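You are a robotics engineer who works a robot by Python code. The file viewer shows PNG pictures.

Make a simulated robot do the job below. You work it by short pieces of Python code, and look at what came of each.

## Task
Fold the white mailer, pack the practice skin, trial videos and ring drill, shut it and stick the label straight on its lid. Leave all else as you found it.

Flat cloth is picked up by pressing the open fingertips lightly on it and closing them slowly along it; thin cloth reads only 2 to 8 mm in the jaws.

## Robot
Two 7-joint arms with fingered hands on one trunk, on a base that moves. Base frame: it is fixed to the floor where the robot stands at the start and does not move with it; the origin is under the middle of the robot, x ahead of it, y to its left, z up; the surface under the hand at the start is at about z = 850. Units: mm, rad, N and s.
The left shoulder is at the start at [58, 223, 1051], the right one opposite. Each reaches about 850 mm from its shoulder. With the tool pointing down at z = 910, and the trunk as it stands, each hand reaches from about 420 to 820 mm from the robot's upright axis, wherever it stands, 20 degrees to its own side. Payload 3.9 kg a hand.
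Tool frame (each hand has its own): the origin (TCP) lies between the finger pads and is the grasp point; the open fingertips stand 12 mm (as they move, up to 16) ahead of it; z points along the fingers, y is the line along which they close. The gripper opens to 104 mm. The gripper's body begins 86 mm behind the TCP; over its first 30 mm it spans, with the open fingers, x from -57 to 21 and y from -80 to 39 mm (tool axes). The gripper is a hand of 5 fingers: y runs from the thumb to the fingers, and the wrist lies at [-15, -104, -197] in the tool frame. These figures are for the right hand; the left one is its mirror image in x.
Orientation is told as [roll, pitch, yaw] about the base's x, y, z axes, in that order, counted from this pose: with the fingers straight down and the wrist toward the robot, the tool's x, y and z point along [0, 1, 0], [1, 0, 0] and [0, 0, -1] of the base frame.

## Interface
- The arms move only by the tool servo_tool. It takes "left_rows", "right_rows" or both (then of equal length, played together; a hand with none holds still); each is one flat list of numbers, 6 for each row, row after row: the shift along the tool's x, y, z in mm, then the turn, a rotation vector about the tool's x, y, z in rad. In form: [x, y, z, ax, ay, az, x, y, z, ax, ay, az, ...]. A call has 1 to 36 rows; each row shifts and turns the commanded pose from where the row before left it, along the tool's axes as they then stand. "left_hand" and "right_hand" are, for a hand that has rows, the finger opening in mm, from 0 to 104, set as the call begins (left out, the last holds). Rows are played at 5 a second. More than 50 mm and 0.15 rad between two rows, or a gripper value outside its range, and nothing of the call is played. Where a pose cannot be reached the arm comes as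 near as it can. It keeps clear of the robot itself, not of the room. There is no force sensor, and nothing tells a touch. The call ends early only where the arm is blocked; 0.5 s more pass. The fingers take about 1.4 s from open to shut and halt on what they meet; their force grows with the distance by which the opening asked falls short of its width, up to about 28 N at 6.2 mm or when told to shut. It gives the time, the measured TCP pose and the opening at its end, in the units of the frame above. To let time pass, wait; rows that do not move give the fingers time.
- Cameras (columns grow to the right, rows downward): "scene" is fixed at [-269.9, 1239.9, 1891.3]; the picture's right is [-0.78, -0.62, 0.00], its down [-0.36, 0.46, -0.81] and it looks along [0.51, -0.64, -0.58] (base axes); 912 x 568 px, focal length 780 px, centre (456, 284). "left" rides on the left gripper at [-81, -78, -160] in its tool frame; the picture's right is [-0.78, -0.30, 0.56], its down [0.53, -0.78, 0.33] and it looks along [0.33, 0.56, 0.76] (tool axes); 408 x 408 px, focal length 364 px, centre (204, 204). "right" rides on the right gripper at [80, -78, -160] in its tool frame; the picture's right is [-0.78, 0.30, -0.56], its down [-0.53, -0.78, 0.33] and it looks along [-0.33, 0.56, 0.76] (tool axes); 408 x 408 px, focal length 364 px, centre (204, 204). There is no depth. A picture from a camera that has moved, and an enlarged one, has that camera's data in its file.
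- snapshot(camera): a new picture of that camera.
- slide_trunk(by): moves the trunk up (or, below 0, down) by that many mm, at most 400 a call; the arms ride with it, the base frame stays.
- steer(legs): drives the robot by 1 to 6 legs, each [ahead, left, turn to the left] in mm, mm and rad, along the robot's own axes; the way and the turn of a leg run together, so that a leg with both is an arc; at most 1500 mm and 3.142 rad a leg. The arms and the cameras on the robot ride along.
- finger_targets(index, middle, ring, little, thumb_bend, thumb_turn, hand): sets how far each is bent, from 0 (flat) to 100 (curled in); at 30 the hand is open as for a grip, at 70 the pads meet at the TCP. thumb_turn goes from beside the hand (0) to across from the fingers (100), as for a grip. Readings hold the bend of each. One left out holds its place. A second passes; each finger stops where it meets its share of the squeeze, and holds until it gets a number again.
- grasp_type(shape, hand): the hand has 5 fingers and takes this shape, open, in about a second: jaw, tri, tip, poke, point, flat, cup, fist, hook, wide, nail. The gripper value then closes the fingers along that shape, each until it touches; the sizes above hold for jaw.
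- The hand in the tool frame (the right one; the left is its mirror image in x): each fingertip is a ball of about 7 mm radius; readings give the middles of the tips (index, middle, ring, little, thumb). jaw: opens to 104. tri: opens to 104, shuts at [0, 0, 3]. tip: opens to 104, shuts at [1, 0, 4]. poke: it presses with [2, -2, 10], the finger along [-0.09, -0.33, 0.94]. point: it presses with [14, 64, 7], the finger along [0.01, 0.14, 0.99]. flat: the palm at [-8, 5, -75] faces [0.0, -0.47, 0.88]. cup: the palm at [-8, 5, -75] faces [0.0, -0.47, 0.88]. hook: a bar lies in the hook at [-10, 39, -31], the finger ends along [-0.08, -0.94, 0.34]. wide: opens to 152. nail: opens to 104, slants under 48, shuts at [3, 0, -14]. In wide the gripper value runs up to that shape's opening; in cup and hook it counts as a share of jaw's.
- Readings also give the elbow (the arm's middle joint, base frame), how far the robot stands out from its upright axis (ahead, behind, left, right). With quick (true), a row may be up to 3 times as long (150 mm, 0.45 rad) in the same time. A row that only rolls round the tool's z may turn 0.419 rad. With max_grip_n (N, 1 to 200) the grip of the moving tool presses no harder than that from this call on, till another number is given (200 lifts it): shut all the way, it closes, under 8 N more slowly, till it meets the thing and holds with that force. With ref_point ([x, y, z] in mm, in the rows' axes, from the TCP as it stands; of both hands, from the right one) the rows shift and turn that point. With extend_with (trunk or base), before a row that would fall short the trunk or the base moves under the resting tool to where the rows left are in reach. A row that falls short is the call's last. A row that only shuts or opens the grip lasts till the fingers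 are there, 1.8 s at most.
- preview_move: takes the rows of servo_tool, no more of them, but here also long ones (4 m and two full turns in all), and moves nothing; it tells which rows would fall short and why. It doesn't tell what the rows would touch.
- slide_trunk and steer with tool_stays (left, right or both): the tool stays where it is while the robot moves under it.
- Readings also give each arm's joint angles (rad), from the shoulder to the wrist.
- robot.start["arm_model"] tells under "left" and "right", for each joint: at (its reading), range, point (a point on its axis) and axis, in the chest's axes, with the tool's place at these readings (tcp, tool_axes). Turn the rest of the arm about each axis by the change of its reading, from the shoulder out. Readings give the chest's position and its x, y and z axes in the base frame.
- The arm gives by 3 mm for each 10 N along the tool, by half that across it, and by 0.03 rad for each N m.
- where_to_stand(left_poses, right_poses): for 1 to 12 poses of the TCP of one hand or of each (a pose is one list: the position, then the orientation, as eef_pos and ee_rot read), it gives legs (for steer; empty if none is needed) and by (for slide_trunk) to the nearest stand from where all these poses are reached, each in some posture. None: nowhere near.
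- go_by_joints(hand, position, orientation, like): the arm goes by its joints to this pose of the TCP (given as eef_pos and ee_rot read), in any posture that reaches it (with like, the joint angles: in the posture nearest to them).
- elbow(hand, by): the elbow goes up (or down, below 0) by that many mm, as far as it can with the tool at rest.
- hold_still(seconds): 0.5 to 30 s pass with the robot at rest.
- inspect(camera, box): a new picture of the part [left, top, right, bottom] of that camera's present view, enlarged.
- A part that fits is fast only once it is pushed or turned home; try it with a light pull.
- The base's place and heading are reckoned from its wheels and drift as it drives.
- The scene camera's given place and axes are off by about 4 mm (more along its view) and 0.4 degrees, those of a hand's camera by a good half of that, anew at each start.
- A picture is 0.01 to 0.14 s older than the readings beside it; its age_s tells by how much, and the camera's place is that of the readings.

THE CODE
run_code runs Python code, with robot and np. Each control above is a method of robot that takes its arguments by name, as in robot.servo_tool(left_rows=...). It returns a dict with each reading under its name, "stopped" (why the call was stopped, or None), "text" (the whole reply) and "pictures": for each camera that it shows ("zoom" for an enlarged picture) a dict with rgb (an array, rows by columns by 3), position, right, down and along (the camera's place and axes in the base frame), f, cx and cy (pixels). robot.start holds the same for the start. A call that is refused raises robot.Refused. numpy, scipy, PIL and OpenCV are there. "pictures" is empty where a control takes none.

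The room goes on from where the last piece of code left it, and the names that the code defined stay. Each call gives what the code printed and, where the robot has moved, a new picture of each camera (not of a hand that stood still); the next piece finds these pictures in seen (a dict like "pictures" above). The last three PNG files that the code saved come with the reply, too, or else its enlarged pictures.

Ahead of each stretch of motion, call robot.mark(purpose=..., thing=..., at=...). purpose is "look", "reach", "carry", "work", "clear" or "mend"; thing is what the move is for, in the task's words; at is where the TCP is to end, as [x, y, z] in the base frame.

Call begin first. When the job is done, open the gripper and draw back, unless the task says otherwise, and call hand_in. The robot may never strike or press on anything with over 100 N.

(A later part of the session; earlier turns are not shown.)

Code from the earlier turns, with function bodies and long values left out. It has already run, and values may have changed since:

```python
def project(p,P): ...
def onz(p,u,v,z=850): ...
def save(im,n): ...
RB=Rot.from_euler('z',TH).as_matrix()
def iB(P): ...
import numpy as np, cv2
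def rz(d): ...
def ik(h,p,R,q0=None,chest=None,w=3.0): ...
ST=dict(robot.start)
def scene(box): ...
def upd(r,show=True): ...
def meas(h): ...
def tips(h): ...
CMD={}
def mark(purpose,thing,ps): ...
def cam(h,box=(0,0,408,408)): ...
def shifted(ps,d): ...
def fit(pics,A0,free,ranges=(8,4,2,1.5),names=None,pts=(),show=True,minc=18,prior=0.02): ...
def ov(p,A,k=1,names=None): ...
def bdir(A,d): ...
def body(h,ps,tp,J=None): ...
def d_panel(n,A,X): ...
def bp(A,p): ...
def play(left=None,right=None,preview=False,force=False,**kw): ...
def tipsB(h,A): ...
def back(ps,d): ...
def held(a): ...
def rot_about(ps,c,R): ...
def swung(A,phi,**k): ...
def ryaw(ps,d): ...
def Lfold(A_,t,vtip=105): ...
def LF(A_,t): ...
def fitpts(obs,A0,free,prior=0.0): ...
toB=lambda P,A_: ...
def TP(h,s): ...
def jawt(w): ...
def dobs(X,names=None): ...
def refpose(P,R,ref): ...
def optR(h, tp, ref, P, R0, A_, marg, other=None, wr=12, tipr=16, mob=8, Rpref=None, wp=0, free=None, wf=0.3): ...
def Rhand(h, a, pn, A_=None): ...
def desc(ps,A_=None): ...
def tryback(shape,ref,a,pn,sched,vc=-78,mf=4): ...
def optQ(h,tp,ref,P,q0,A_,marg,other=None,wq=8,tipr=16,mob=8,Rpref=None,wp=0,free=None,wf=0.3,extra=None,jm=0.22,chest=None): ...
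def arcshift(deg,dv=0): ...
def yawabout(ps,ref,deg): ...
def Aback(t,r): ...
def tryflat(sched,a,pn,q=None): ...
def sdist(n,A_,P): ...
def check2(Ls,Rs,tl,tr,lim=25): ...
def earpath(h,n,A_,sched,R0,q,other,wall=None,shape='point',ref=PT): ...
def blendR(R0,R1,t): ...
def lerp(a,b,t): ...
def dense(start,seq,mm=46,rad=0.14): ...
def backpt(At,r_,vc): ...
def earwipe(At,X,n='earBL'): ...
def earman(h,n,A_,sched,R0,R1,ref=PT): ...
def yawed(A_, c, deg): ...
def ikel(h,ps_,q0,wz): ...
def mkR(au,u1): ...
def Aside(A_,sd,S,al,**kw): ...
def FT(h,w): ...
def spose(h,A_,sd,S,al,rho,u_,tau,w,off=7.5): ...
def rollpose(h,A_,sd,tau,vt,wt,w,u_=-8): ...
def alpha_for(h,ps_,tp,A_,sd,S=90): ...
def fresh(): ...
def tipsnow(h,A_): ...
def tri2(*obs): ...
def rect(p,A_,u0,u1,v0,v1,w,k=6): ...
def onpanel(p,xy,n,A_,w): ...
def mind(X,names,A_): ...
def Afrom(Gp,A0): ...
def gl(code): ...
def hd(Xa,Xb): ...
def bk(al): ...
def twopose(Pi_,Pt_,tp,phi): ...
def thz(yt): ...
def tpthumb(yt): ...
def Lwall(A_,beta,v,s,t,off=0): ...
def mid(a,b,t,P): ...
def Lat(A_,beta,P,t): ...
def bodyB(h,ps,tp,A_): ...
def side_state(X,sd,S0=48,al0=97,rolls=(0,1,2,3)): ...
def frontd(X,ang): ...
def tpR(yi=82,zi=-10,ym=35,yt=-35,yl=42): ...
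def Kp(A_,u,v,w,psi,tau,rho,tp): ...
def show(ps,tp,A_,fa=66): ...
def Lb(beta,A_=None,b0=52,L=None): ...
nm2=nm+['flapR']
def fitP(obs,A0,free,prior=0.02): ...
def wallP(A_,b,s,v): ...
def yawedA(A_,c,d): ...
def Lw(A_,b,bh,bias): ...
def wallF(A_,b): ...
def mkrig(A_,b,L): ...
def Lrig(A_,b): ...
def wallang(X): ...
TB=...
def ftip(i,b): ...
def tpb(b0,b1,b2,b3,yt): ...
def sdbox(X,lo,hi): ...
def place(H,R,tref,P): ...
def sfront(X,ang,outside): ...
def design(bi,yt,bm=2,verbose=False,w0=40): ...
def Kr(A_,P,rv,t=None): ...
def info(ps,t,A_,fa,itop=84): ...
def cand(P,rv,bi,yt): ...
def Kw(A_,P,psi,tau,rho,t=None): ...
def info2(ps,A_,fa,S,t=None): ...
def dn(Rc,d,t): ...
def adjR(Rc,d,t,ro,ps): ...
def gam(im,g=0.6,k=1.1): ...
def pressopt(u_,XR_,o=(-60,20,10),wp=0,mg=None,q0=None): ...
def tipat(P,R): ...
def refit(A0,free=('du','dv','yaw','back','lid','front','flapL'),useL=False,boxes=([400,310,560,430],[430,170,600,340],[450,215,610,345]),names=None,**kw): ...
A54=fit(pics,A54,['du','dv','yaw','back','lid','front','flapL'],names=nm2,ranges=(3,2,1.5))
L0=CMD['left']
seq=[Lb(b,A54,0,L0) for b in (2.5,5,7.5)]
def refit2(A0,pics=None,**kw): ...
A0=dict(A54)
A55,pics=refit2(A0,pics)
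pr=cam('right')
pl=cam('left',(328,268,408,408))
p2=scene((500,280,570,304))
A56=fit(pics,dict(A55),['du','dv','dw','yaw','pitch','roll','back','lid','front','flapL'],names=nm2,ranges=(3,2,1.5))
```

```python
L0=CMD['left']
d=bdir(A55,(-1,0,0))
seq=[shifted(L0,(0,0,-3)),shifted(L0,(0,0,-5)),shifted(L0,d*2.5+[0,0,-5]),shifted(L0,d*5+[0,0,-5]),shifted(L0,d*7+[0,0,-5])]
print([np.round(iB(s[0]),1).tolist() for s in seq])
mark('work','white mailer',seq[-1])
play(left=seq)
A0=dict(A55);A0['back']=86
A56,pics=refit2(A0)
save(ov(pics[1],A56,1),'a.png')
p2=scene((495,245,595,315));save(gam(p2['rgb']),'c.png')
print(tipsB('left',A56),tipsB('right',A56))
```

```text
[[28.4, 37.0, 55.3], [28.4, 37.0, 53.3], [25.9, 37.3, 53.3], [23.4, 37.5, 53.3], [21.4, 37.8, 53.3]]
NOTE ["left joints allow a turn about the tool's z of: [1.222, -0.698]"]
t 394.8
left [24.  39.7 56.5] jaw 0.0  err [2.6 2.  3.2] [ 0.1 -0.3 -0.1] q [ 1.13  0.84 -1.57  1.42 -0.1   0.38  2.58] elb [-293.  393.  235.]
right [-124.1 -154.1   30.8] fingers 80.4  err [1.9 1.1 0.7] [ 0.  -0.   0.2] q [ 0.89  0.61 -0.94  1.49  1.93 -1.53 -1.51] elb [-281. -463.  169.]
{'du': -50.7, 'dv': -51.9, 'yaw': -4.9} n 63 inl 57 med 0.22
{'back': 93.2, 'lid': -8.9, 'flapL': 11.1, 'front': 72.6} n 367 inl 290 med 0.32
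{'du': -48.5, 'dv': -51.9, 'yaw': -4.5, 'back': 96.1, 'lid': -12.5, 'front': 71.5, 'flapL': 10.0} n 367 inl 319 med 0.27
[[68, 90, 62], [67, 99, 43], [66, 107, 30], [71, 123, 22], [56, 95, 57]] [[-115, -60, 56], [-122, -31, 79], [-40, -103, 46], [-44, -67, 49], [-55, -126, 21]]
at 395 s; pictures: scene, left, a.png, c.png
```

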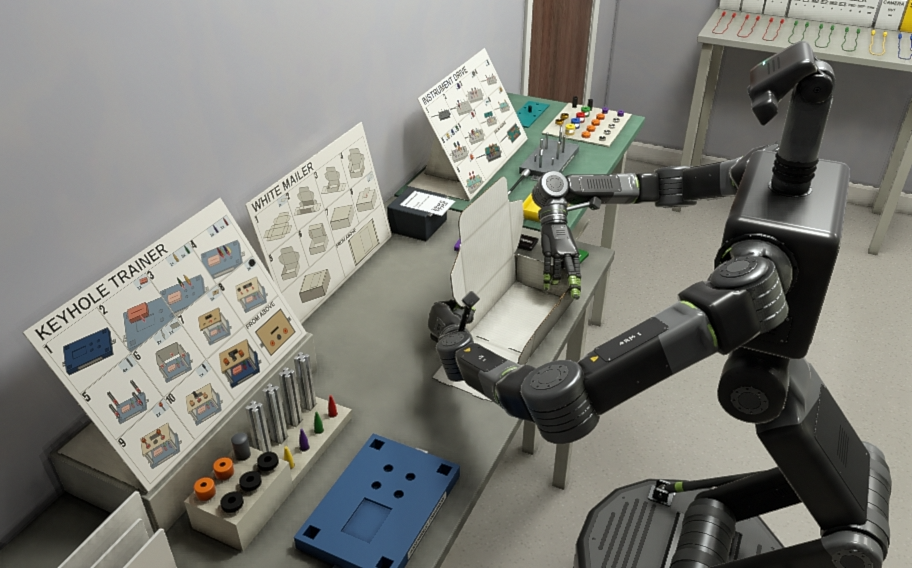

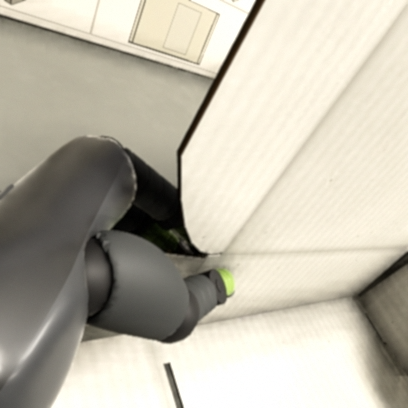

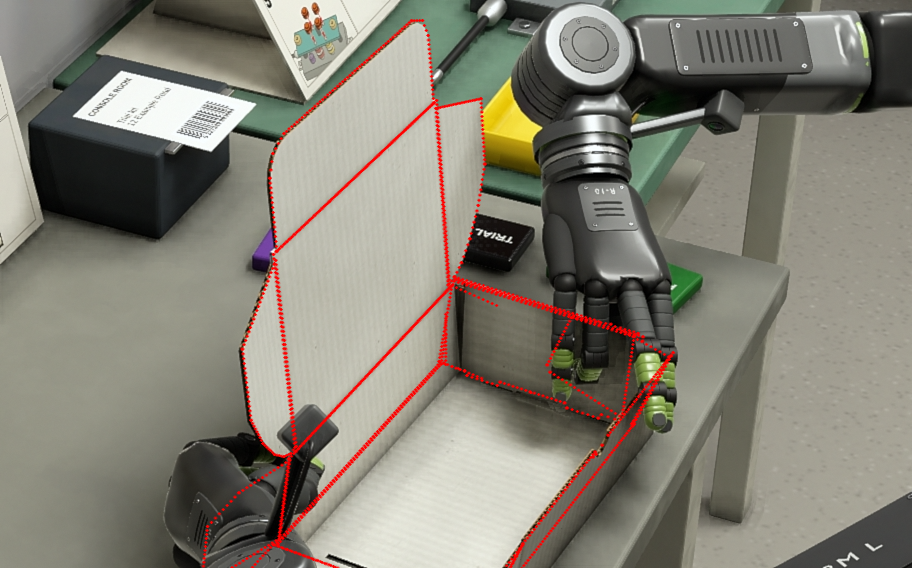

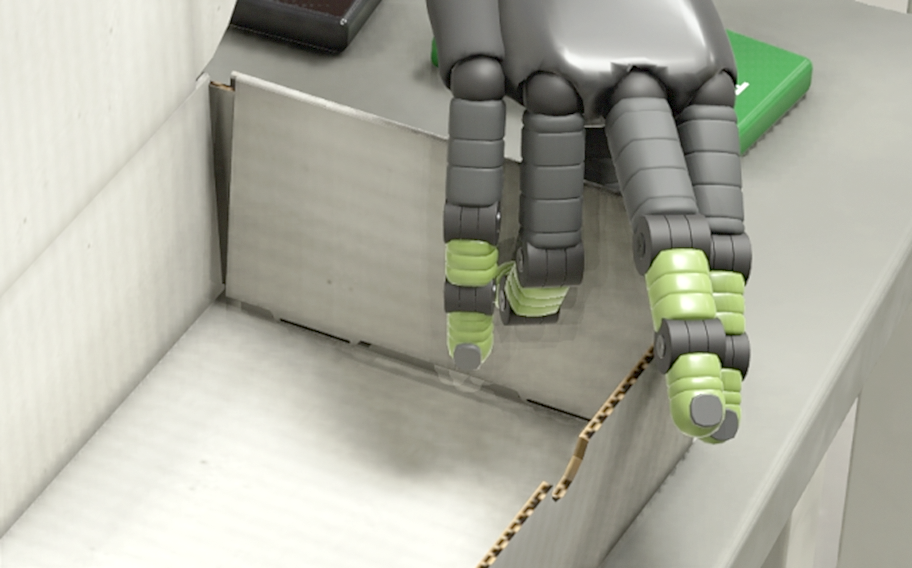

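```python
A0=dict(A55);A0.update(du=-64.5,dv=-51,yaw=-4.5,back=82,front=83)
A56=fit(pics,A0,['back','lid','front','flapL'],names=nm2,ranges=(10,6,3,1.5))
A56=fit(pics,A56,['du','dv','yaw','back','lid','front','flapL'],names=nm2,ranges=(5,3,2,1.5))
save(ov(pics[1],A56,1),'a.png');save(ov(pics[0],A56,1),'b.png')
print(tipsB('left',A56),tipsB('right',A56))
print(ST['left_fingertips'],ST['left_bend'],ST['right_bend'])
pr=cam('right');save(gam(pr['rgb']),'c.png')
```

```text
{'back': 82.8, 'lid': 0.8, 'front': 83.4, 'flapL': 10.2} n 417 inl 355 med 0.25
{'du': -63.2, 'dv': -50.9, 'yaw': -4.5, 'back': 83.9, 'lid': -0.3, 'front': 82.3, 'flapL': 10.2} n 407 inl 364 med 0.2
[[83, 90, 62], [82, 99, 43], [81, 107, 30], [85, 123, 22], [71, 95, 57]] [[-101, -60, 56], [-107, -31, 79], [-25, -103, 46], [-29, -67, 49], [-40, -126, 21]]
[[-7.9, 3.9, 4.2], [13.2, 1.5, 3.1], [27.7, -0.5, 1.0], [41.5, 3.0, -11.2], [-1.3, -8.5, 2.3]] [70.0, 71.0, 72.0, 72.0, 68.0, 100.0] [21.0, 2.0, 78.0, 59.0, 49.0, 99.0]
at 395 s; pictures: a.png, b.png, c.png
```

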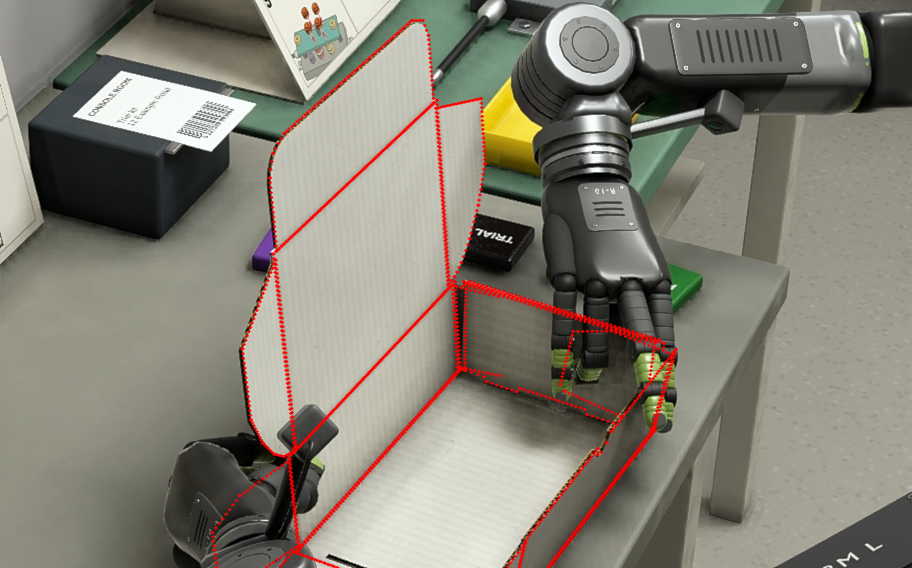

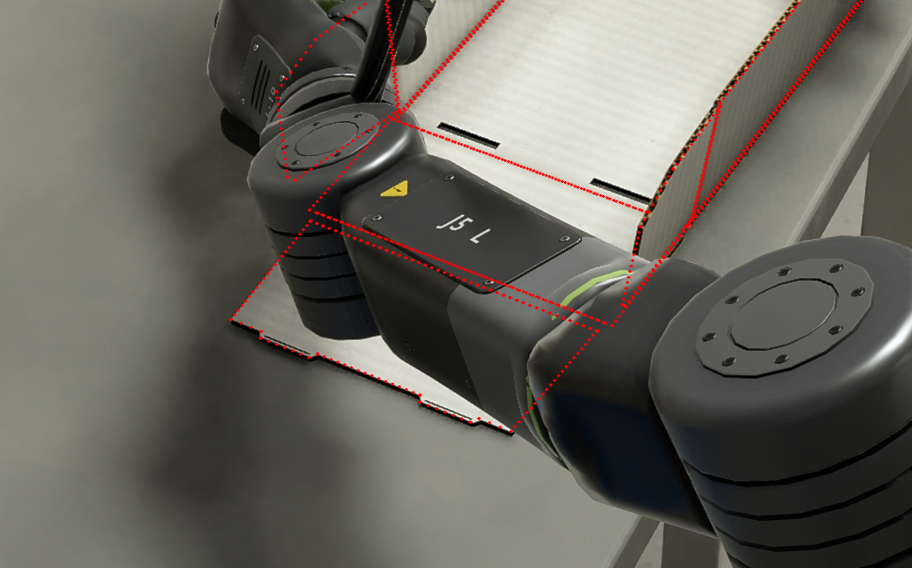

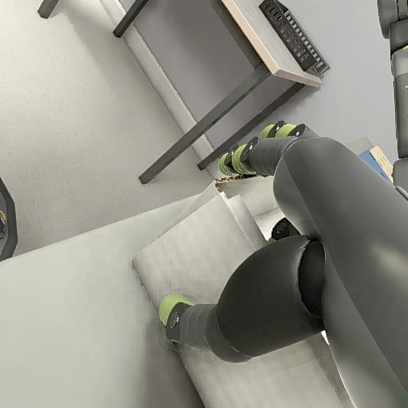

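```python
from scipy.spatial.transform import Rotation as Rot
tR=np.array(ST['right_fingertips'],float);Rc=meas('right')
Tw=tips('right');th=Tw[4];rg=Tw[2];ax=(rg-th)/np.linalg.norm(rg-th)
print(toB(th,A56),toB(rg,A56))
print([ (i,[x[0] for x in TB[i]]) for i in range(4)])
Ah=dict(A56,ridgeR=75,innerR=105)
def rotp(a,axis=ax,c=th,ps=Rc): return rot_about(ps,c,Rot.from_rotvec(axis*np.radians(a)).as_matrix())
def angs(ps,A_):
    Rb=rz(A_['yaw']).T@RB.T@ps[1];return Rb[:,0].round(2),Rb[:,1].round(2),Rb[:,2].round(2)
for a in (-40,-30,-20,0,20,30,40):
    ps=rotp(a);out=[]
    for b in (2,10,20,30,40,50,60,70):
        t=tR.copy();t[1]=ftip(1,b);X=bodyB('right',ps,t,A56);g=X[:,4]
        out.append((b,X[41,:3].round().astype(int).tolist(),int(frontd(X[g==1],82)[0].min())))
    X=bodyB('right',ps,tR,A56);Xw=body('right',ps,tR);g=X[:,4]
    q,e,J=ik('right',ps[0],ps[1])
    print(a,angs(ps,A56),'ik',np.round(e,1),q.round(2));print('  ',out)
    print('  idx',X[19,:3].round(),{n:[int(d_panel(n,Ah,Xw[g==k]).min()) for k in range(6)] for n in('ridgeR','back','flapR','front')})
```

```text
[ -40.03774768 -125.78974496   20.72360099] [ -25.49890983 -103.07438491   45.51139258]
[(0, [1, 3, 12, 27, 30, 49, 70, 78]), (1, [2, 12, 22, 30, 46, 70, 78]), (2, [2, 18, 24, 30, 38, 56, 70, 80]), (3, [5, 19, 29, 46, 70])]
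-40 (array([-0.9 , -0.28, -0.33]), array([-0.24,  0.96, -0.14]), array([ 0.36, -0.05, -0.93])) ik 0.0 [ 0.85  0.73 -1.04  2.03  1.15 -1.19 -0.78]
   [(2, [-65, -3, 26], 1), (10, [-58, -13, 16], 4), (20, [-53, -27, 13], 4), (30, [-48, -43, 12], 5), (40, [-44, -55, 14], 6), (50, [-41, -67, 16], 7), (60, [-38, -80, 18], 8), (70, [-35, -92, 20], 9)]
  idx [-68. -34.  13.] {'ridgeR': [24, 29, 21, 35, 10, 14], 'back': [131, 131, 93, 78, 104, 107], 'flapR': [152, 139, 100, 94, 120, 105], 'front': [-9, 0, 25, 42, 18, 2]}
-30 (array([-0.9 , -0.36, -0.26]), array([-0.36,  0.93, -0.04]), array([ 0.25,  0.06, -0.97])) ik 0.0 [ 0.89  0.75 -1.05  1.92  1.42 -1.17 -0.99]
   [(2, [-78, -7, 38], -7), (10, [-71, -16, 26], -3), (20, [-65, -29, 22], 0), (30, [-58, -44, 20], 0), (40, [-53, -56, 20], 1), (50, [-49, -68, 20], 3), (60, [-44, -80, 21], 6), (70, [-39, -92, 22], 10)]
  idx [-79. -38.  23.] {'ridgeR': [18, 25, 21, 32, 15, 13], 'back': [143, 135, 93, 83, 104, 103], 'flapR': [149, 136, 100, 98, 113, 99], 'front': [-8, -7, 26, 42, 27, 9]}
-20 (array([-0.87, -0.45, -0.19]), array([-0.47,  0.88,  0.07]), array([ 0.14,  0.15, -0.98])) ik 0.0 [ 0.92  0.73 -1.06  1.8   1.66 -1.22 -1.2 ]
   [(2, [-89, -14, 51], -7), (10, [-82, -21, 38], -8), (20, [-75, -33, 31], -7), (30, [-67, -47, 28], -3), (40, [-61, -58, 27], -1), (50, [-55, -69, 26], 0), (60, [-49, -81, 25], 3), (70, [-43, -92, 24], 7)]
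  idx [-88. -44.  33.] {'ridgeR': [16, 23, 21, 30, 19, 13], 'back': [145, 132, 93, 88, 103, 97], 'flapR': [145, 132, 100, 101, 106, 86], 'front': [-4, -8, 25, 41, 27, 15]}
0 (array([-0.77, -0.63, -0.08]), array([-0.62,  0.72,  0.3 ]), array([-0.13,  0.28, -0.95])) ik 0.0 [ 0.97  0.64 -1.08  1.49  2.02 -1.45 -1.54]
   [(2, [-104, -33, 77], 6), (10, [-99, -37, 63], 0), (20, [-91, -47, 53], -3), (30, [-81, -57, 45], -8), (40, [-73, -66, 41], -7), (50, [-65, -76, 38], -2), (60, [-57, -85, 34], 1), (70, [-49, -95, 30], 5)]
  idx [-101.  -60.   56.] {'ridgeR': [16, 23, 16, 26, 25, 22], 'back': [134, 123, 93, 92, 92, 74], 'flapR': [132, 121, 100, 88, 91, 58], 'front': [4, 8, 23, 39, 27, 29]}
20 (array([-0.62, -0.79, -0.03]), array([-0.68,  0.51,  0.53]), array([-0.4 ,  0.35, -0.85])) ik 0.0 [ 1.08  0.5  -1.23  1.11  2.29 -1.75 -1.82]
   [(2, [-108, -59, 103], 24), (10, [-106, -60, 87], 16), (20, [-98, -66, 75], 8), (30, [-88, -72, 64], -1), (40, [-80, -79, 57], -7), (50, [-71, -86, 50], -4), (60, [-62, -92, 43], 0), (70, [-53, -99, 36], 7)]
  idx [-104.  -81.   77.] {'ridgeR': [20, 25, 10, 23, 27, 20], 'back': [118, 108, 93, 79, 77, 47], 'flapR': [114, 105, 91, 75, 66, 32], 'front': [13, 25, 26, 34, 27, 48]}
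30 (array([-0.52, -0.85, -0.03]), array([-0.67,  0.39,  0.63]), array([-0.53,  0.35, -0.78])) ik 0.1 [ 1.13  0.39 -1.34  0.88  2.41 -1.93 -1.96]
   [(2, [-105, -73, 114], 31), (10, [-105, -72, 98], 23), (20, [-98, -77, 85], 12), (30, [-89, -81, 73], 0), (40, [-81, -87, 64], -7), (50, [-72, -92, 56], -2), (60, [-63, -97, 48], 1), (70, [-54, -102, 40], 7)]
  idx [-102.  -93.   86.] {'ridgeR': [23, 26, 8, 21, 27, 13], 'back': [109, 100, 88, 72, 68, 33], 'flapR': [104, 96, 84, 68, 55, 21], 'front': [16, 32, 28, 32, 27, 57]}
40 (array([-0.42, -0.91, -0.04]), array([-0.64,  0.27,  0.72]), array([-0.65,  0.33, -0.69])) ik 14.4 [ 1.32  0.3  -1.89  0.75  2.84 -1.99 -2.21]
   [(2, [-100, -87, 124], 38), (10, [-102, -86, 108], 30), (20, [-96, -88, 94], 18), (30, [-88, -91, 81], 2), (40, [-80, -95, 71], -6), (50, [-72, -98, 62], 0), (60, [-63, -102, 52], 4), (70, [-55, -105, 43], 9)]
  idx [ -97. -105.   95.] {'ridgeR': [25, 26, 5, 19, 26, 4], 'back': [99, 91, 79, 65, 56, 19], 'flapR': [93, 87, 76, 61, 45, 11], 'front': [19, 39, 31, 31, 27, 66]}
at 395 s; pictures: none, as the robot has not moved
```

```python
mark('work','white mailer',CMD['left'])
r=robot.finger_targets(hand='left',middle=69,ring=68,little=62);upd(r,False)
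print(ST['left_fingertips'],ST['left_bend'],np.round(iB(meas('left')[0])-iB(CMD['left'][0]),1))
pics=[scene([400,310,560,430]),scene([430,170,600,340]),scene([450,215,610,345])]
def refit3(A0,pics=None):
    pics=pics or [scene([400,310,560,430]),scene([430,170,600,340]),scene([450,215,610,345])]
    A_=fit(pics,dict(A0),['back','lid','front','flapL'],names=nm2,ranges=(12,6,3,1.5),show=False)
    A_=fit(pics,A_,['du','dv','yaw','back','lid','front','flapL'],names=nm2,ranges=(5,3,2,1.5))
    return A_,pics
A57,pics=refit3(A56,pics)
save(ov(pics[1],A57,1),'a.png')
p2=scene((495,245,595,315));save(gam(p2['rgb']),'c.png')
print(tipsB('left',A57),tipsB('right',A57))
```

```text
[[-5.6, 7.3, 5.0], [14.2, 6.8, 4.9], [28.5, 6.2, 3.4], [45.8, 15.3, -11.2], [-1.3, -5.9, 0.4]] [68.0, 68.0, 69.0, 63.0, 69.0, 100.0] [-0.4  1.3  3.4]
{'du': -62.9, 'dv': -51.0, 'yaw': -4.8, 'back': 83.6, 'lid': -0.0, 'front': 82.4, 'flapL': 10.3} n 416 inl 372 med 0.21
[[83, 90, 60], [83, 97, 42], [83, 104, 29], [94, 123, 19], [70, 96, 58]] [[-98, -60, 55], [-105, -30, 78], [-23, -102, 45], [-27, -66, 49], [-38, -126, 21]]
at 396 s; pictures: scene, a.png, c.png
```

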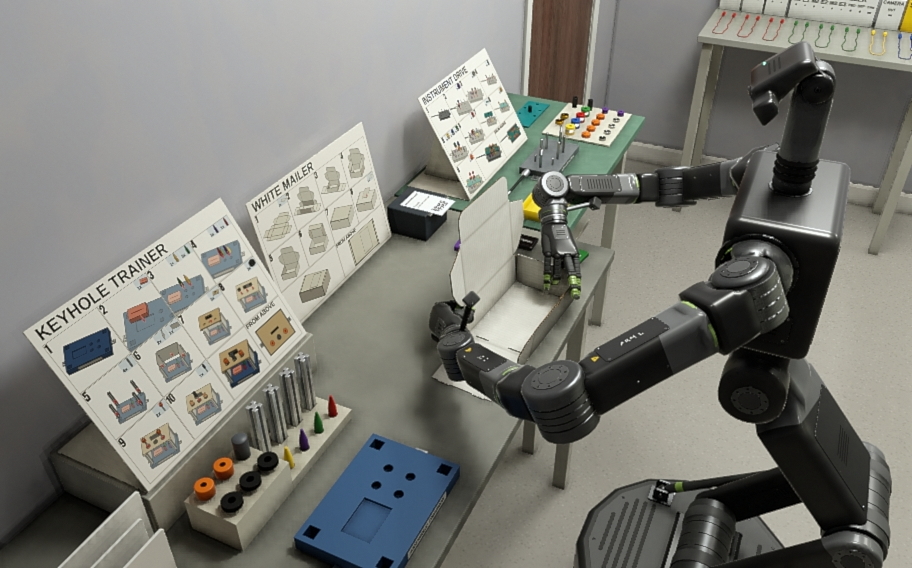

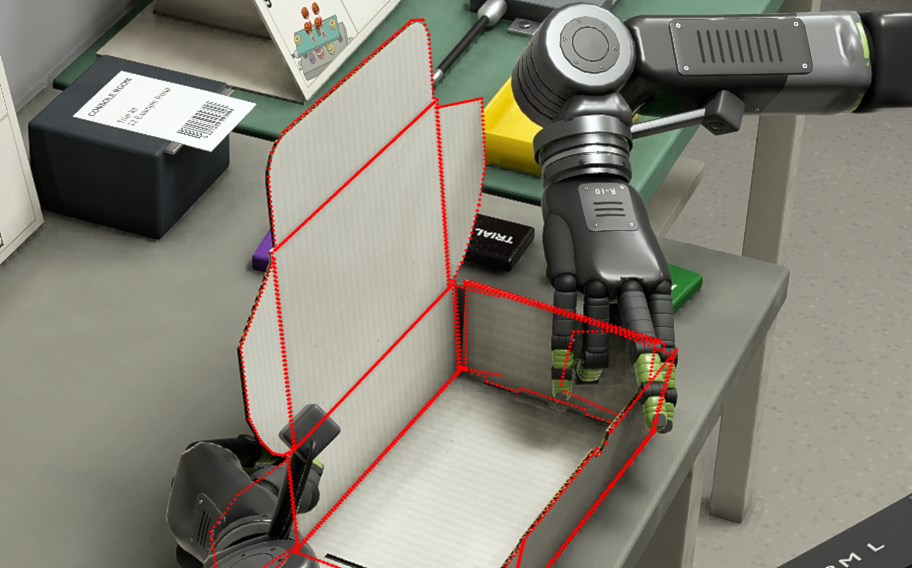

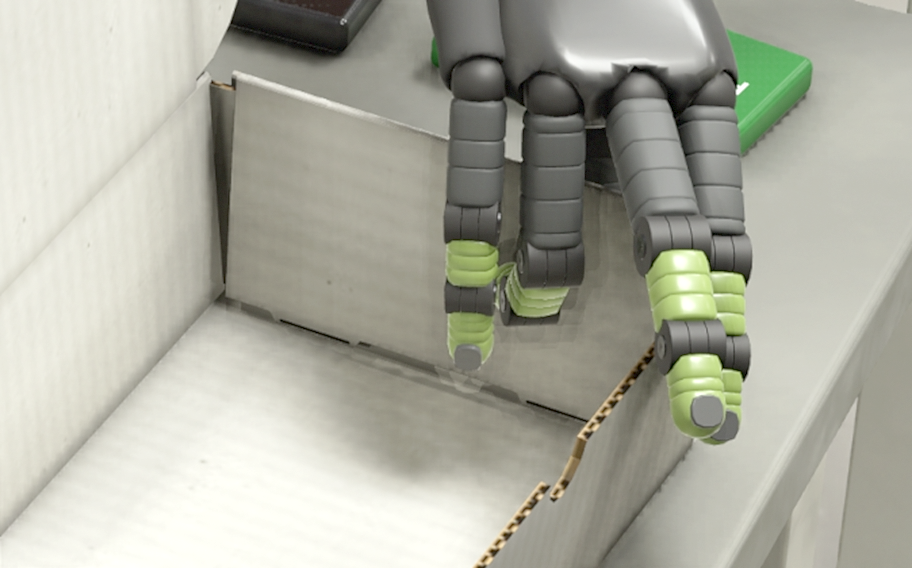

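```python
L0=CMD['left'];d=bdir(A57,(-1,0,0))
seq=[shifted(L0,d*3.5),shifted(L0,d*7)]
mark('work','white mailer',seq[-1])
play(left=seq)
print(ST['left_fingertips'],ST['left_bend'])
A58,pics=refit3(dict(A57,back=88))
save(ov(pics[1],A58,1),'a.png')
p2=scene((495,245,595,315));save(gam(p2['rgb']),'c.png')
print(tipsB('left',A58),tipsB('right',A58))
```

```text
NOTE ["left joints allow a turn about the tool's z of: [1.396, -0.698]"]
t 396.6
left [15.3 40.2 57.3] fingers 0.0  err [0.8 1.9 4. ] [-0.1 -0.1 -0. ] q [ 1.13  0.86 -1.57  1.46 -0.1   0.37  2.57] elb [-293.  393.  234.]
right [-121.5 -153.7   30.2] fingers 81.1  err [4.4 1.6 0.1] [ 0.2 -0.   0.1] q [ 0.89  0.6  -0.94  1.49  1.93 -1.53 -1.51] elb [-281. -463.  169.]
[[-5.6, 7.3, 5.0], [15.7, 8.0, 4.8], [28.5, 6.2, 3.4], [45.6, 14.5, -11.0], [0.5, -5.2, 1.0]] [68.0, 68.0, 68.0, 64.0, 69.0, 100.0]
{'du': -62.9, 'dv': -50.9, 'yaw': -4.9, 'back': 88.7, 'lid': 0.0, 'front': 82.4, 'flapL': 10.4} n 411 inl 362 med 0.21
[[77, 90, 61], [79, 98, 41], [77, 105, 30], [87, 124, 19], [65, 97, 56]] [[-98, -60, 55], [-104, -31, 78], [-23, -103, 45], [-26, -66, 49], [-38, -125, 21]]
at 397 s; pictures: scene, left, a.png, c.png
```

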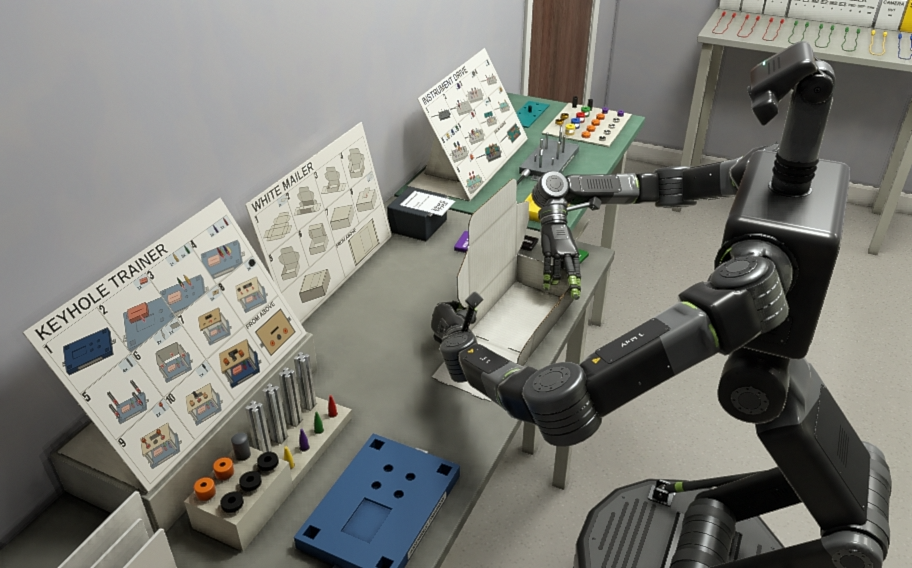

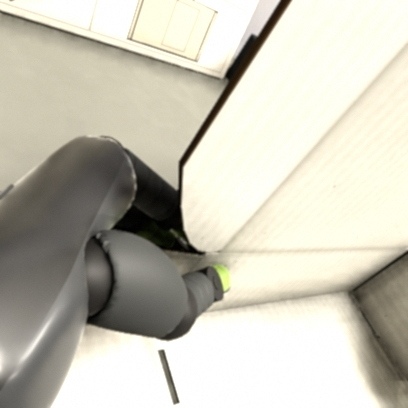

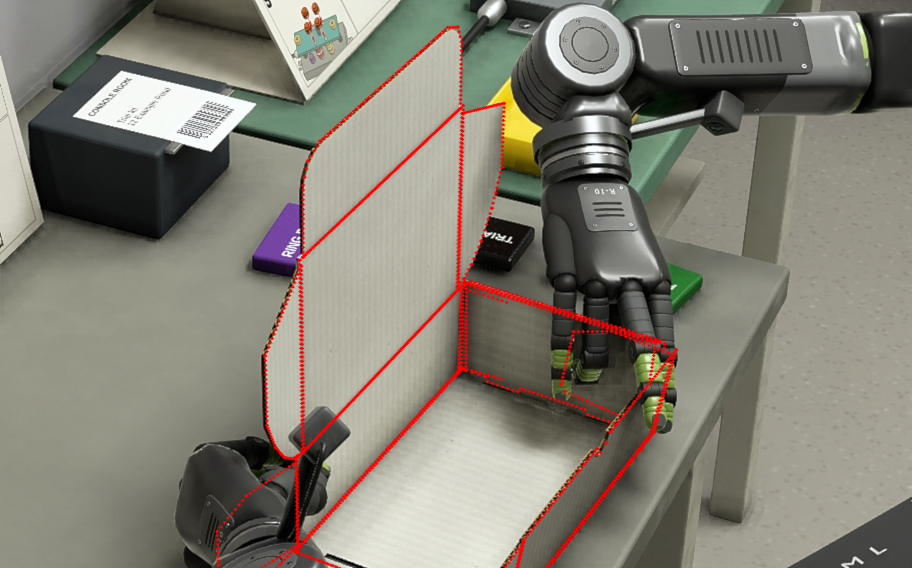

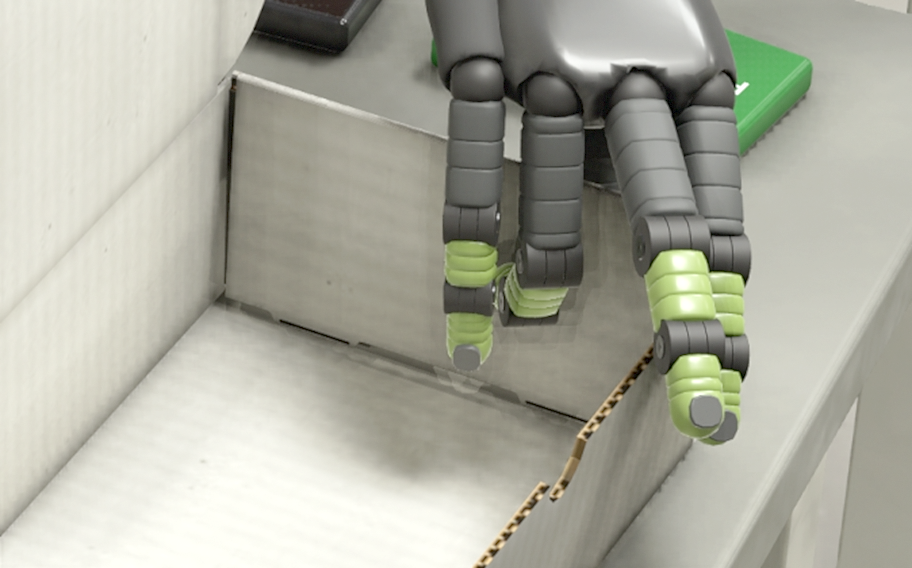

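```python
tR=np.array(ST['right_fingertips'],float);Rc=meas('right')
for b in (25,30,35,38,41,44,47,50):
    t=tR.copy();t[0]=ftip(0,b);X=bodyB('right',Rc,t,A58);g=X[:,4]
    d,nn,al=frontd(X[g==0],90)
    print(b,X[19,:3].round(),wallang(X),'closest',X[g==0][d.argmin(),:3].round(),round(d.min(),1))
for b in (60,70,80):
    t=tR.copy();t[3]=ftip(3,b);X=bodyB('right',Rc,t,A58);print('little',b,X[X[:,4]==3][-1].round())
X=bodyB('right',Rc,tR,A58);print(X[X[:,4]==2].round()[::3]);print(X[X[:,4]==4].round()[::3])
print(TB)
```

```text
25 [-96. -65.  49.] 82.5 closest [-81. -88.  88.] 7.9
30 [-92. -68.  44.] 85.5 closest [-82. -84.  83.] 4.7
35 [-87. -72.  42.] 86.5 closest [-82. -84.  83.] 4.5
38 [-85. -75.  41.] 87.0 closest [-83. -83.  77.] 3.5
41 [-82. -78.  39.] 88.0 closest [-82. -83.  76.] 2.5
44 [-80. -81.  38.] 89.5 closest [-80. -81.  38.] 0.3
47 [-77. -83.  36.] 94.0 closest [-77. -83.  36.] -2.2
50 [-75. -86.  35.] 98.5 closest [-75. -86.  35.] -4.7
little 60 [-30. -68.  52.   7.   3.]
little 70 [-22. -77.  48.   7.   3.]
little 80 [-22. -77.  48.   7.   3.]
[[-30. -97. 110.   9.   2.]
 [-35. -90.  94.   9.   2.]
 [-40. -83.  79.   9.   2.]
 [-44. -78.  69.   8.   2.]
 [-38. -85.  56.   8.   2.]
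 [-34. -89.  47.   7.   2.]
 [-25. -99.  45.   7.   2.]]
[[ -21. -162.  107.   15.    4.]
 [ -20. -158.   78.   15.    4.]
 [ -20. -155.   59.   10.    4.]
 [ -24. -147.   42.   10.    4.]
 [ -26. -142.   31.    8.    4.]
 [ -35. -129.   23.    8.    4.]]
{0: [(1, (11.9, 96.4, -23.7)), (3, (10.1, 92.6, -19.6)), (12, (8.5, 81, -8)), (27, (7, 63, 1.2)), (30, (6, 59, 3)), (49, (5.3, 33.7, 4.5)), (70, (6, 7, 4)), (78, (6, -7, -1))], 1: [(2, (-11, 102.9, -14.3)), (12, (-11, 86, -2)), (22, (-10.5, 72, 2)), (30, (-11, 59, 4)), (46, (-10.7, 38.3, 4.3)), (70, (-11, 7, 4)), (78, (-11, -7, -1))], 2: [(2, (-33, 95.8, -22)), (18, (-30.4, 75.6, -5.2)), (24, (-28, 67, -2)), (30, (-28, 60, 0)), (38, (-27.5, 48, 2)), (56, (-27.8, 25.7, 0)), (70, (-27, 8, 0)), (80, (-27, -8, -7))], 3: [(5, (-51.5, 74.6, -34.5)), (19, (-48, 64, -24)), (29, (-43, 58, -20)), (46, (-42, 40, -12.3)), (70, (-42, 10, -12))]}
at 397 s; pictures: none, as the robot has not moved
```

```python
mark('work','white mailer',CMD['right'])
r=robot.finger_targets(hand='right',index=44);upd(r,False)
print(ST['right_fingertips'],ST['right_bend'],np.round(iB(meas('right')[0])-iB(CMD['right'][0]),1))
A59,pics=refit3(dict(A58,front=87))
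save(ov(pics[1],A59,1),'a.png')
p2=scene((495,245,595,315));save(gam(p2['rgb']),'c.png')
print(tipsB('left',A59),tipsB('right',A59))
pr=cam('right');save(gam(pr['rgb']),'b.png')
```

```text
[[3.9, 40.3, 5.4], [-10.5, 103.8, -16.9], [-25.1, -9.1, -16.1], [-45.5, 20.4, -9.0], [3.5, -25.0, 3.5]] [44.0, 2.0, 78.0, 59.0, 51.0, 99.0] [4.2 1.8 0.6]
{'du': -63.9, 'dv': -51.2, 'yaw': -4.4, 'back': 88.1, 'lid': 0.1, 'front': 90.4, 'flapL': 10.4} n 462 inl 410 med 0.22
[[76, 90, 62], [78, 97, 42], [76, 105, 29], [89, 124, 19], [66, 97, 56]] [[-79, -78, 37], [-104, -29, 79], [-23, -102, 45], [-26, -66, 49], [-38, -126, 20]]
at 398 s; pictures: scene, right, a.png, c.png, b.png
```

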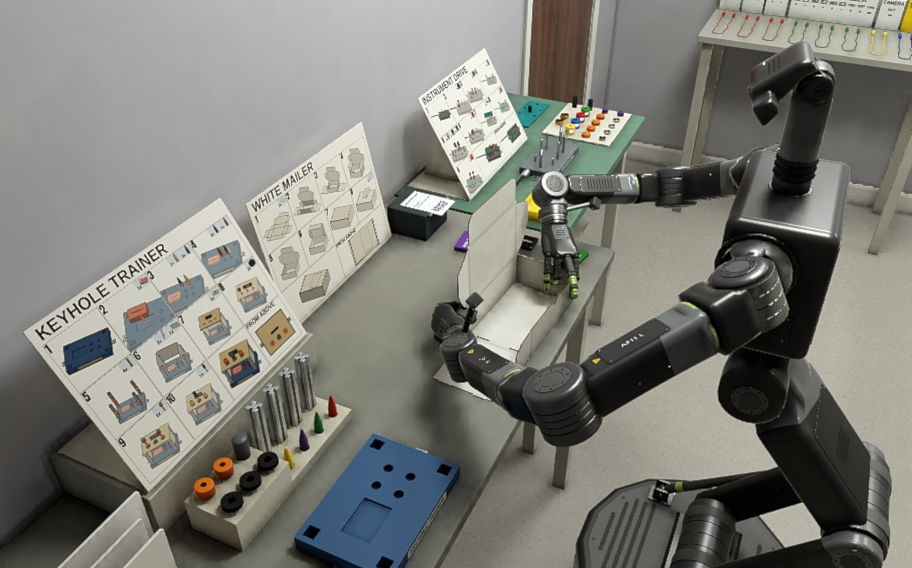

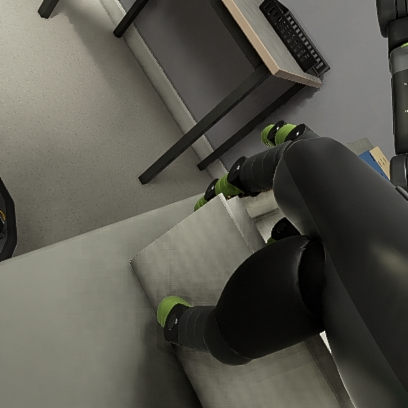

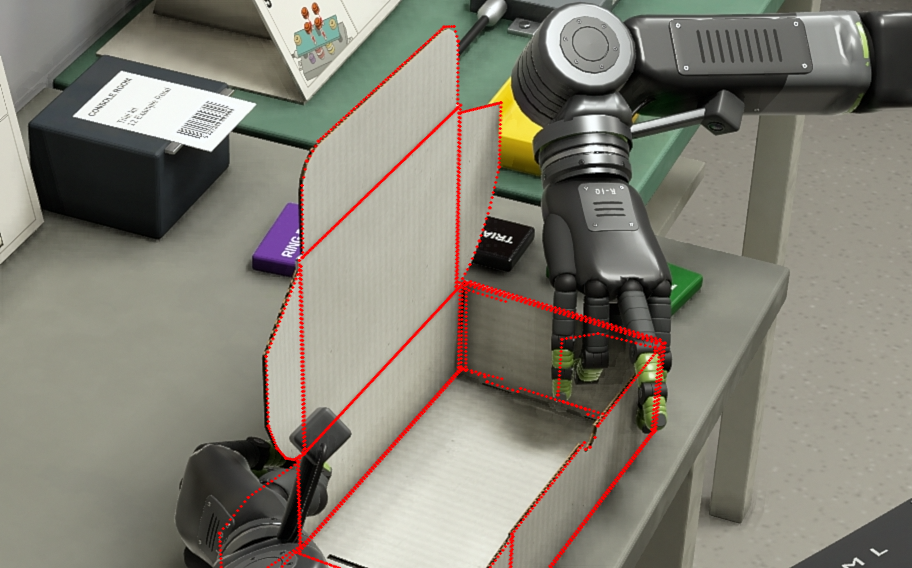

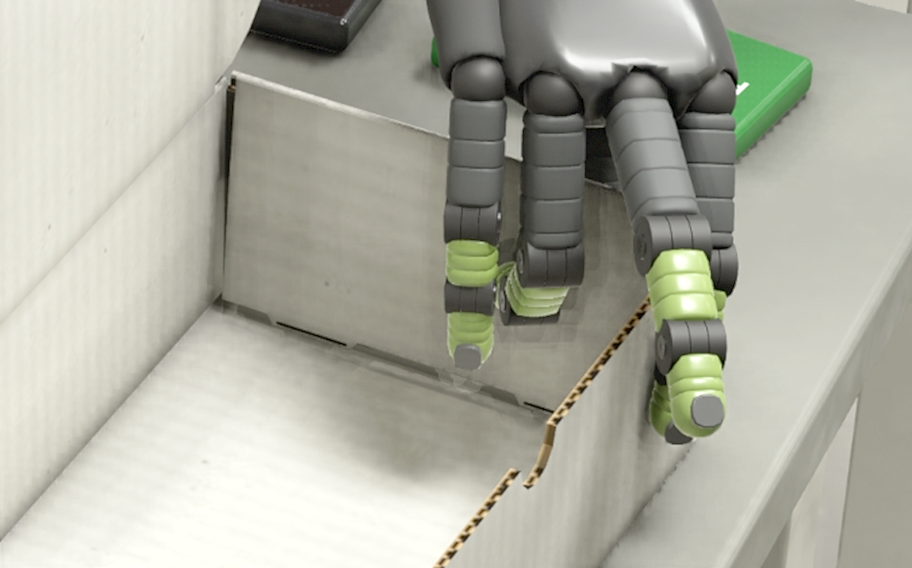

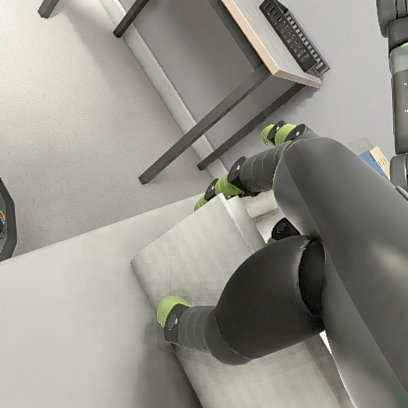

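```python
r=robot.finger_targets(hand='right',ring=85);upd(r,False)
print(ST['right_fingertips'],ST['right_bend'],np.round(iB(meas('right')[0])-iB(CMD['right'][0]),1))
A60,pics=refit3(A59)
p2=scene((495,245,595,315));save(gam(p2['rgb']),'c.png')
print(tipsB('left',A60),tipsB('right',A60))
pl=cam('left',(328,268,408,408));save(gam(pl['rgb'],0.7,1.0),'a.png')
```

```text
[[5.6, 40.5, 3.6], [-10.5, 103.8, -16.9], [-24.6, -12.9, -19.6], [-45.5, 20.4, -9.0], [4.2, -24.8, 3.1]] [44.0, 2.0, 80.0, 59.0, 55.0, 99.0] [ 4.1  1.4 -0.2]
{'du': -64.8, 'dv': -52.3, 'yaw': -4.1, 'back': 87.7, 'lid': 0.5, 'front': 90.3, 'flapL': 10.5} n 457 inl 402 med 0.22
[[77, 89, 61], [78, 96, 42], [77, 103, 29], [90, 122, 19], [67, 94, 56]] [[-79, -78, 38], [-104, -28, 78], [-20, -105, 47], [-26, -65, 48], [-38, -125, 19]]
at 399 s; pictures: scene, c.png, a.png
```

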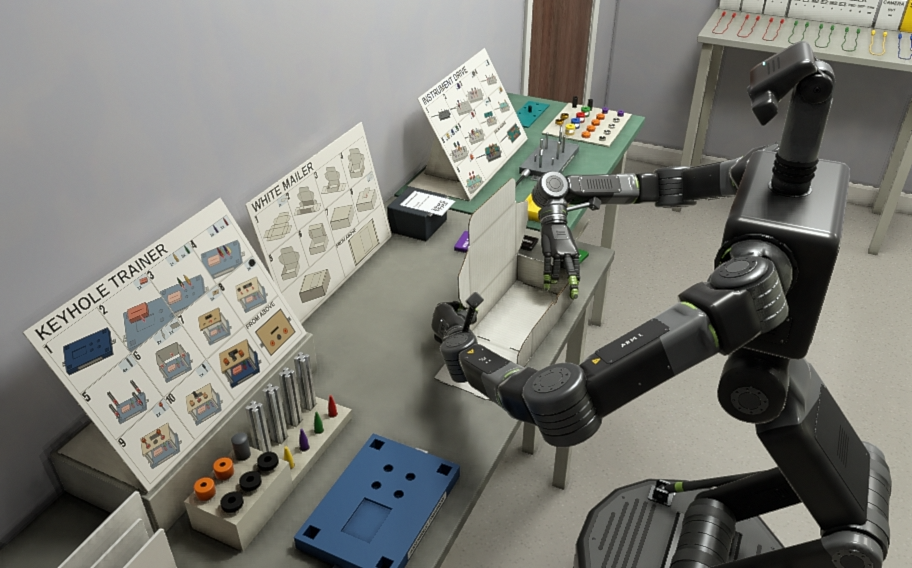

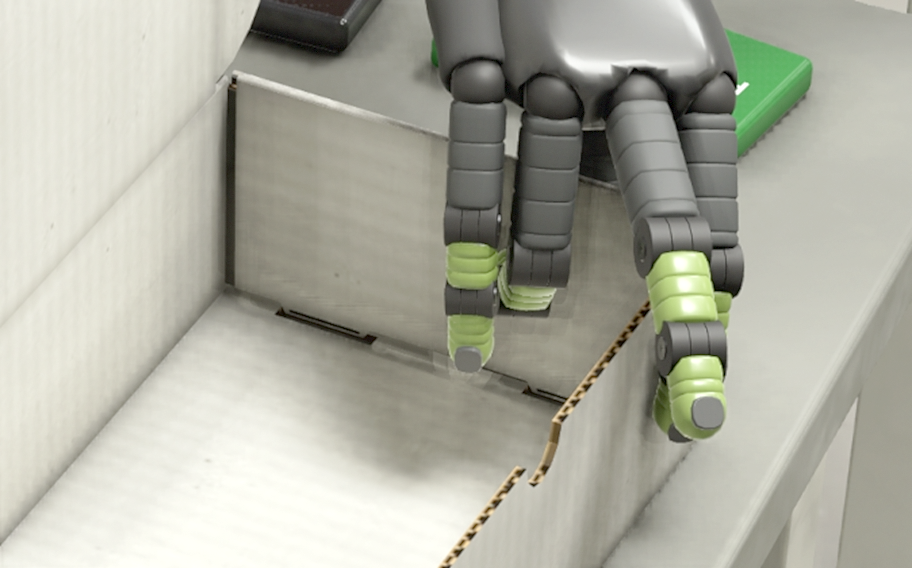

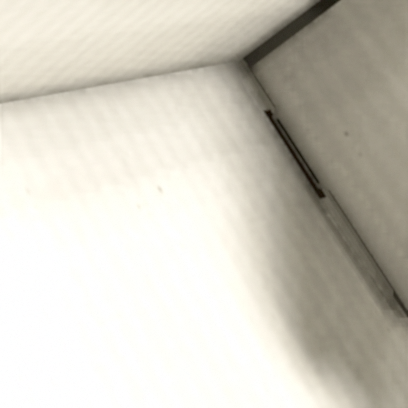

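```python
R0=CMD['right']
seq=[shifted(R0,(0,0,-3)),shifted(R0,(0,0,-6))]
mark('work','white mailer',seq[-1])
play(right=seq)
print(ST['right_fingertips'],ST['right_bend'])
A61,pics=refit3(A60)
p2=scene((495,245,595,315));save(gam(p2['rgb']),'c.png')
print(tipsB('left',A61),tipsB('right',A61))
pl=cam('left',(328,268,408,408));save(gam(pl['rgb'],0.7,1.0),'a.png')
```

```text
NOTE ["right joints allow a turn about the tool's z of: [3.84, -1.92]"]
t 399.8
left [14.5 38.2 57.1] fingers 0.0  err [ 0.1 -0.1  3.8] [-0.1 -0.3 -0.1] q [ 1.13  0.86 -1.57  1.46 -0.1   0.37  2.57] elb [-293.  393.  234.]
right [-122.8 -154.1   26.6] fingers 51.5  err [3.2 1.1 2.5] [ 0.1 -0.3  0.5] q [ 0.89  0.6  -0.94  1.49  1.93 -1.53 -1.52] elb [-276. -459.  165.]
[[5.6, 40.5, 3.6], [-10.5, 103.8, -16.9], [-24.4, -13.2, -20.6], [-45.5, 20.4, -9.0], [4.2, -24.8, 3.1]] [44.0, 2.0, 80.0, 59.0, 56.0, 99.0]
{'du': -64.9, 'dv': -52.4, 'yaw': -4.1, 'back': 87.9, 'lid': 0.3, 'front': 90.3, 'flapL': 10.4} n 464 inl 409 med 0.23
[[77, 89, 61], [78, 96, 42], [77, 103, 29], [90, 122, 19], [67, 94, 56]] [[-80, -79, 35], [-105, -28, 74], [-21, -106, 44], [-27, -65, 45], [-39, -125, 16]]
at 400 s; pictures: scene, c.png, a.png
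```

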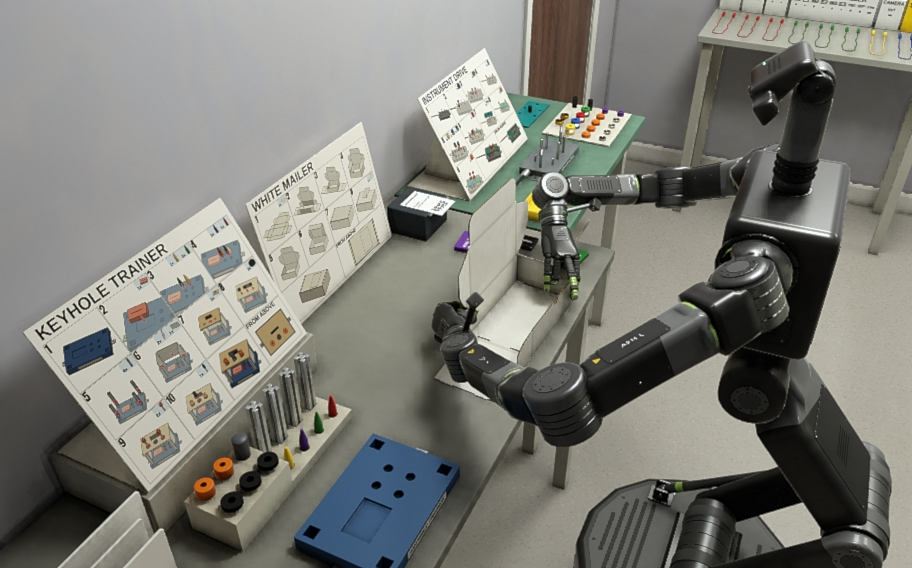

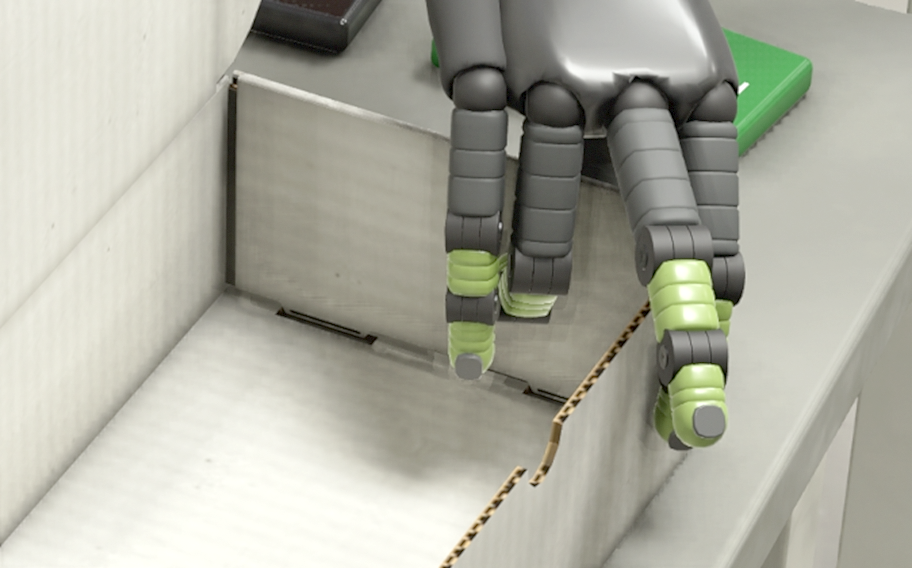

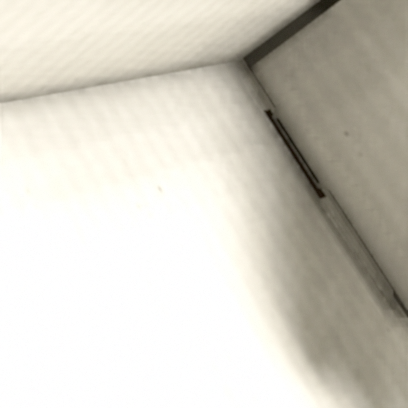

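```python
import cv2
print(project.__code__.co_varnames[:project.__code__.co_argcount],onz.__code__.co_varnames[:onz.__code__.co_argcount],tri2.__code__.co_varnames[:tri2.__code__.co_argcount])
ps_=scene((518,272,548,291));save(gam(ps_['rgb']),'a.png')
pl=cam('left',(370,295,400,325));im=cv2.resize(gam(pl['rgb'],0.7,1.0),None,fx=2,fy=2,interpolation=cv2.INTER_CUBIC);save(im,'b.png')
print(ps_['rgb'].shape,pl['rgb'].shape)
c=project(scene((0,0,912,568)),np.array([bp(A61,(37,110,1.6+1))]));print(c)
cx,cy=np.ravel(c)[:2]
ps2=scene((int(cx)-15,int(cy)-9,int(cx)+15,int(cy)+10));save(gam(ps2['rgb']),'c.png')
```

```text
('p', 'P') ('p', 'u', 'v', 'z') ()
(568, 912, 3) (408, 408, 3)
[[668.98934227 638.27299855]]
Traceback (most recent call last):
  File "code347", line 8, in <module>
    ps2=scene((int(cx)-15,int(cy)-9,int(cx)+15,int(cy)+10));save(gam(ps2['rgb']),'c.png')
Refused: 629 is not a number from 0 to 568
at 400 s; pictures: a.png, b.png
```

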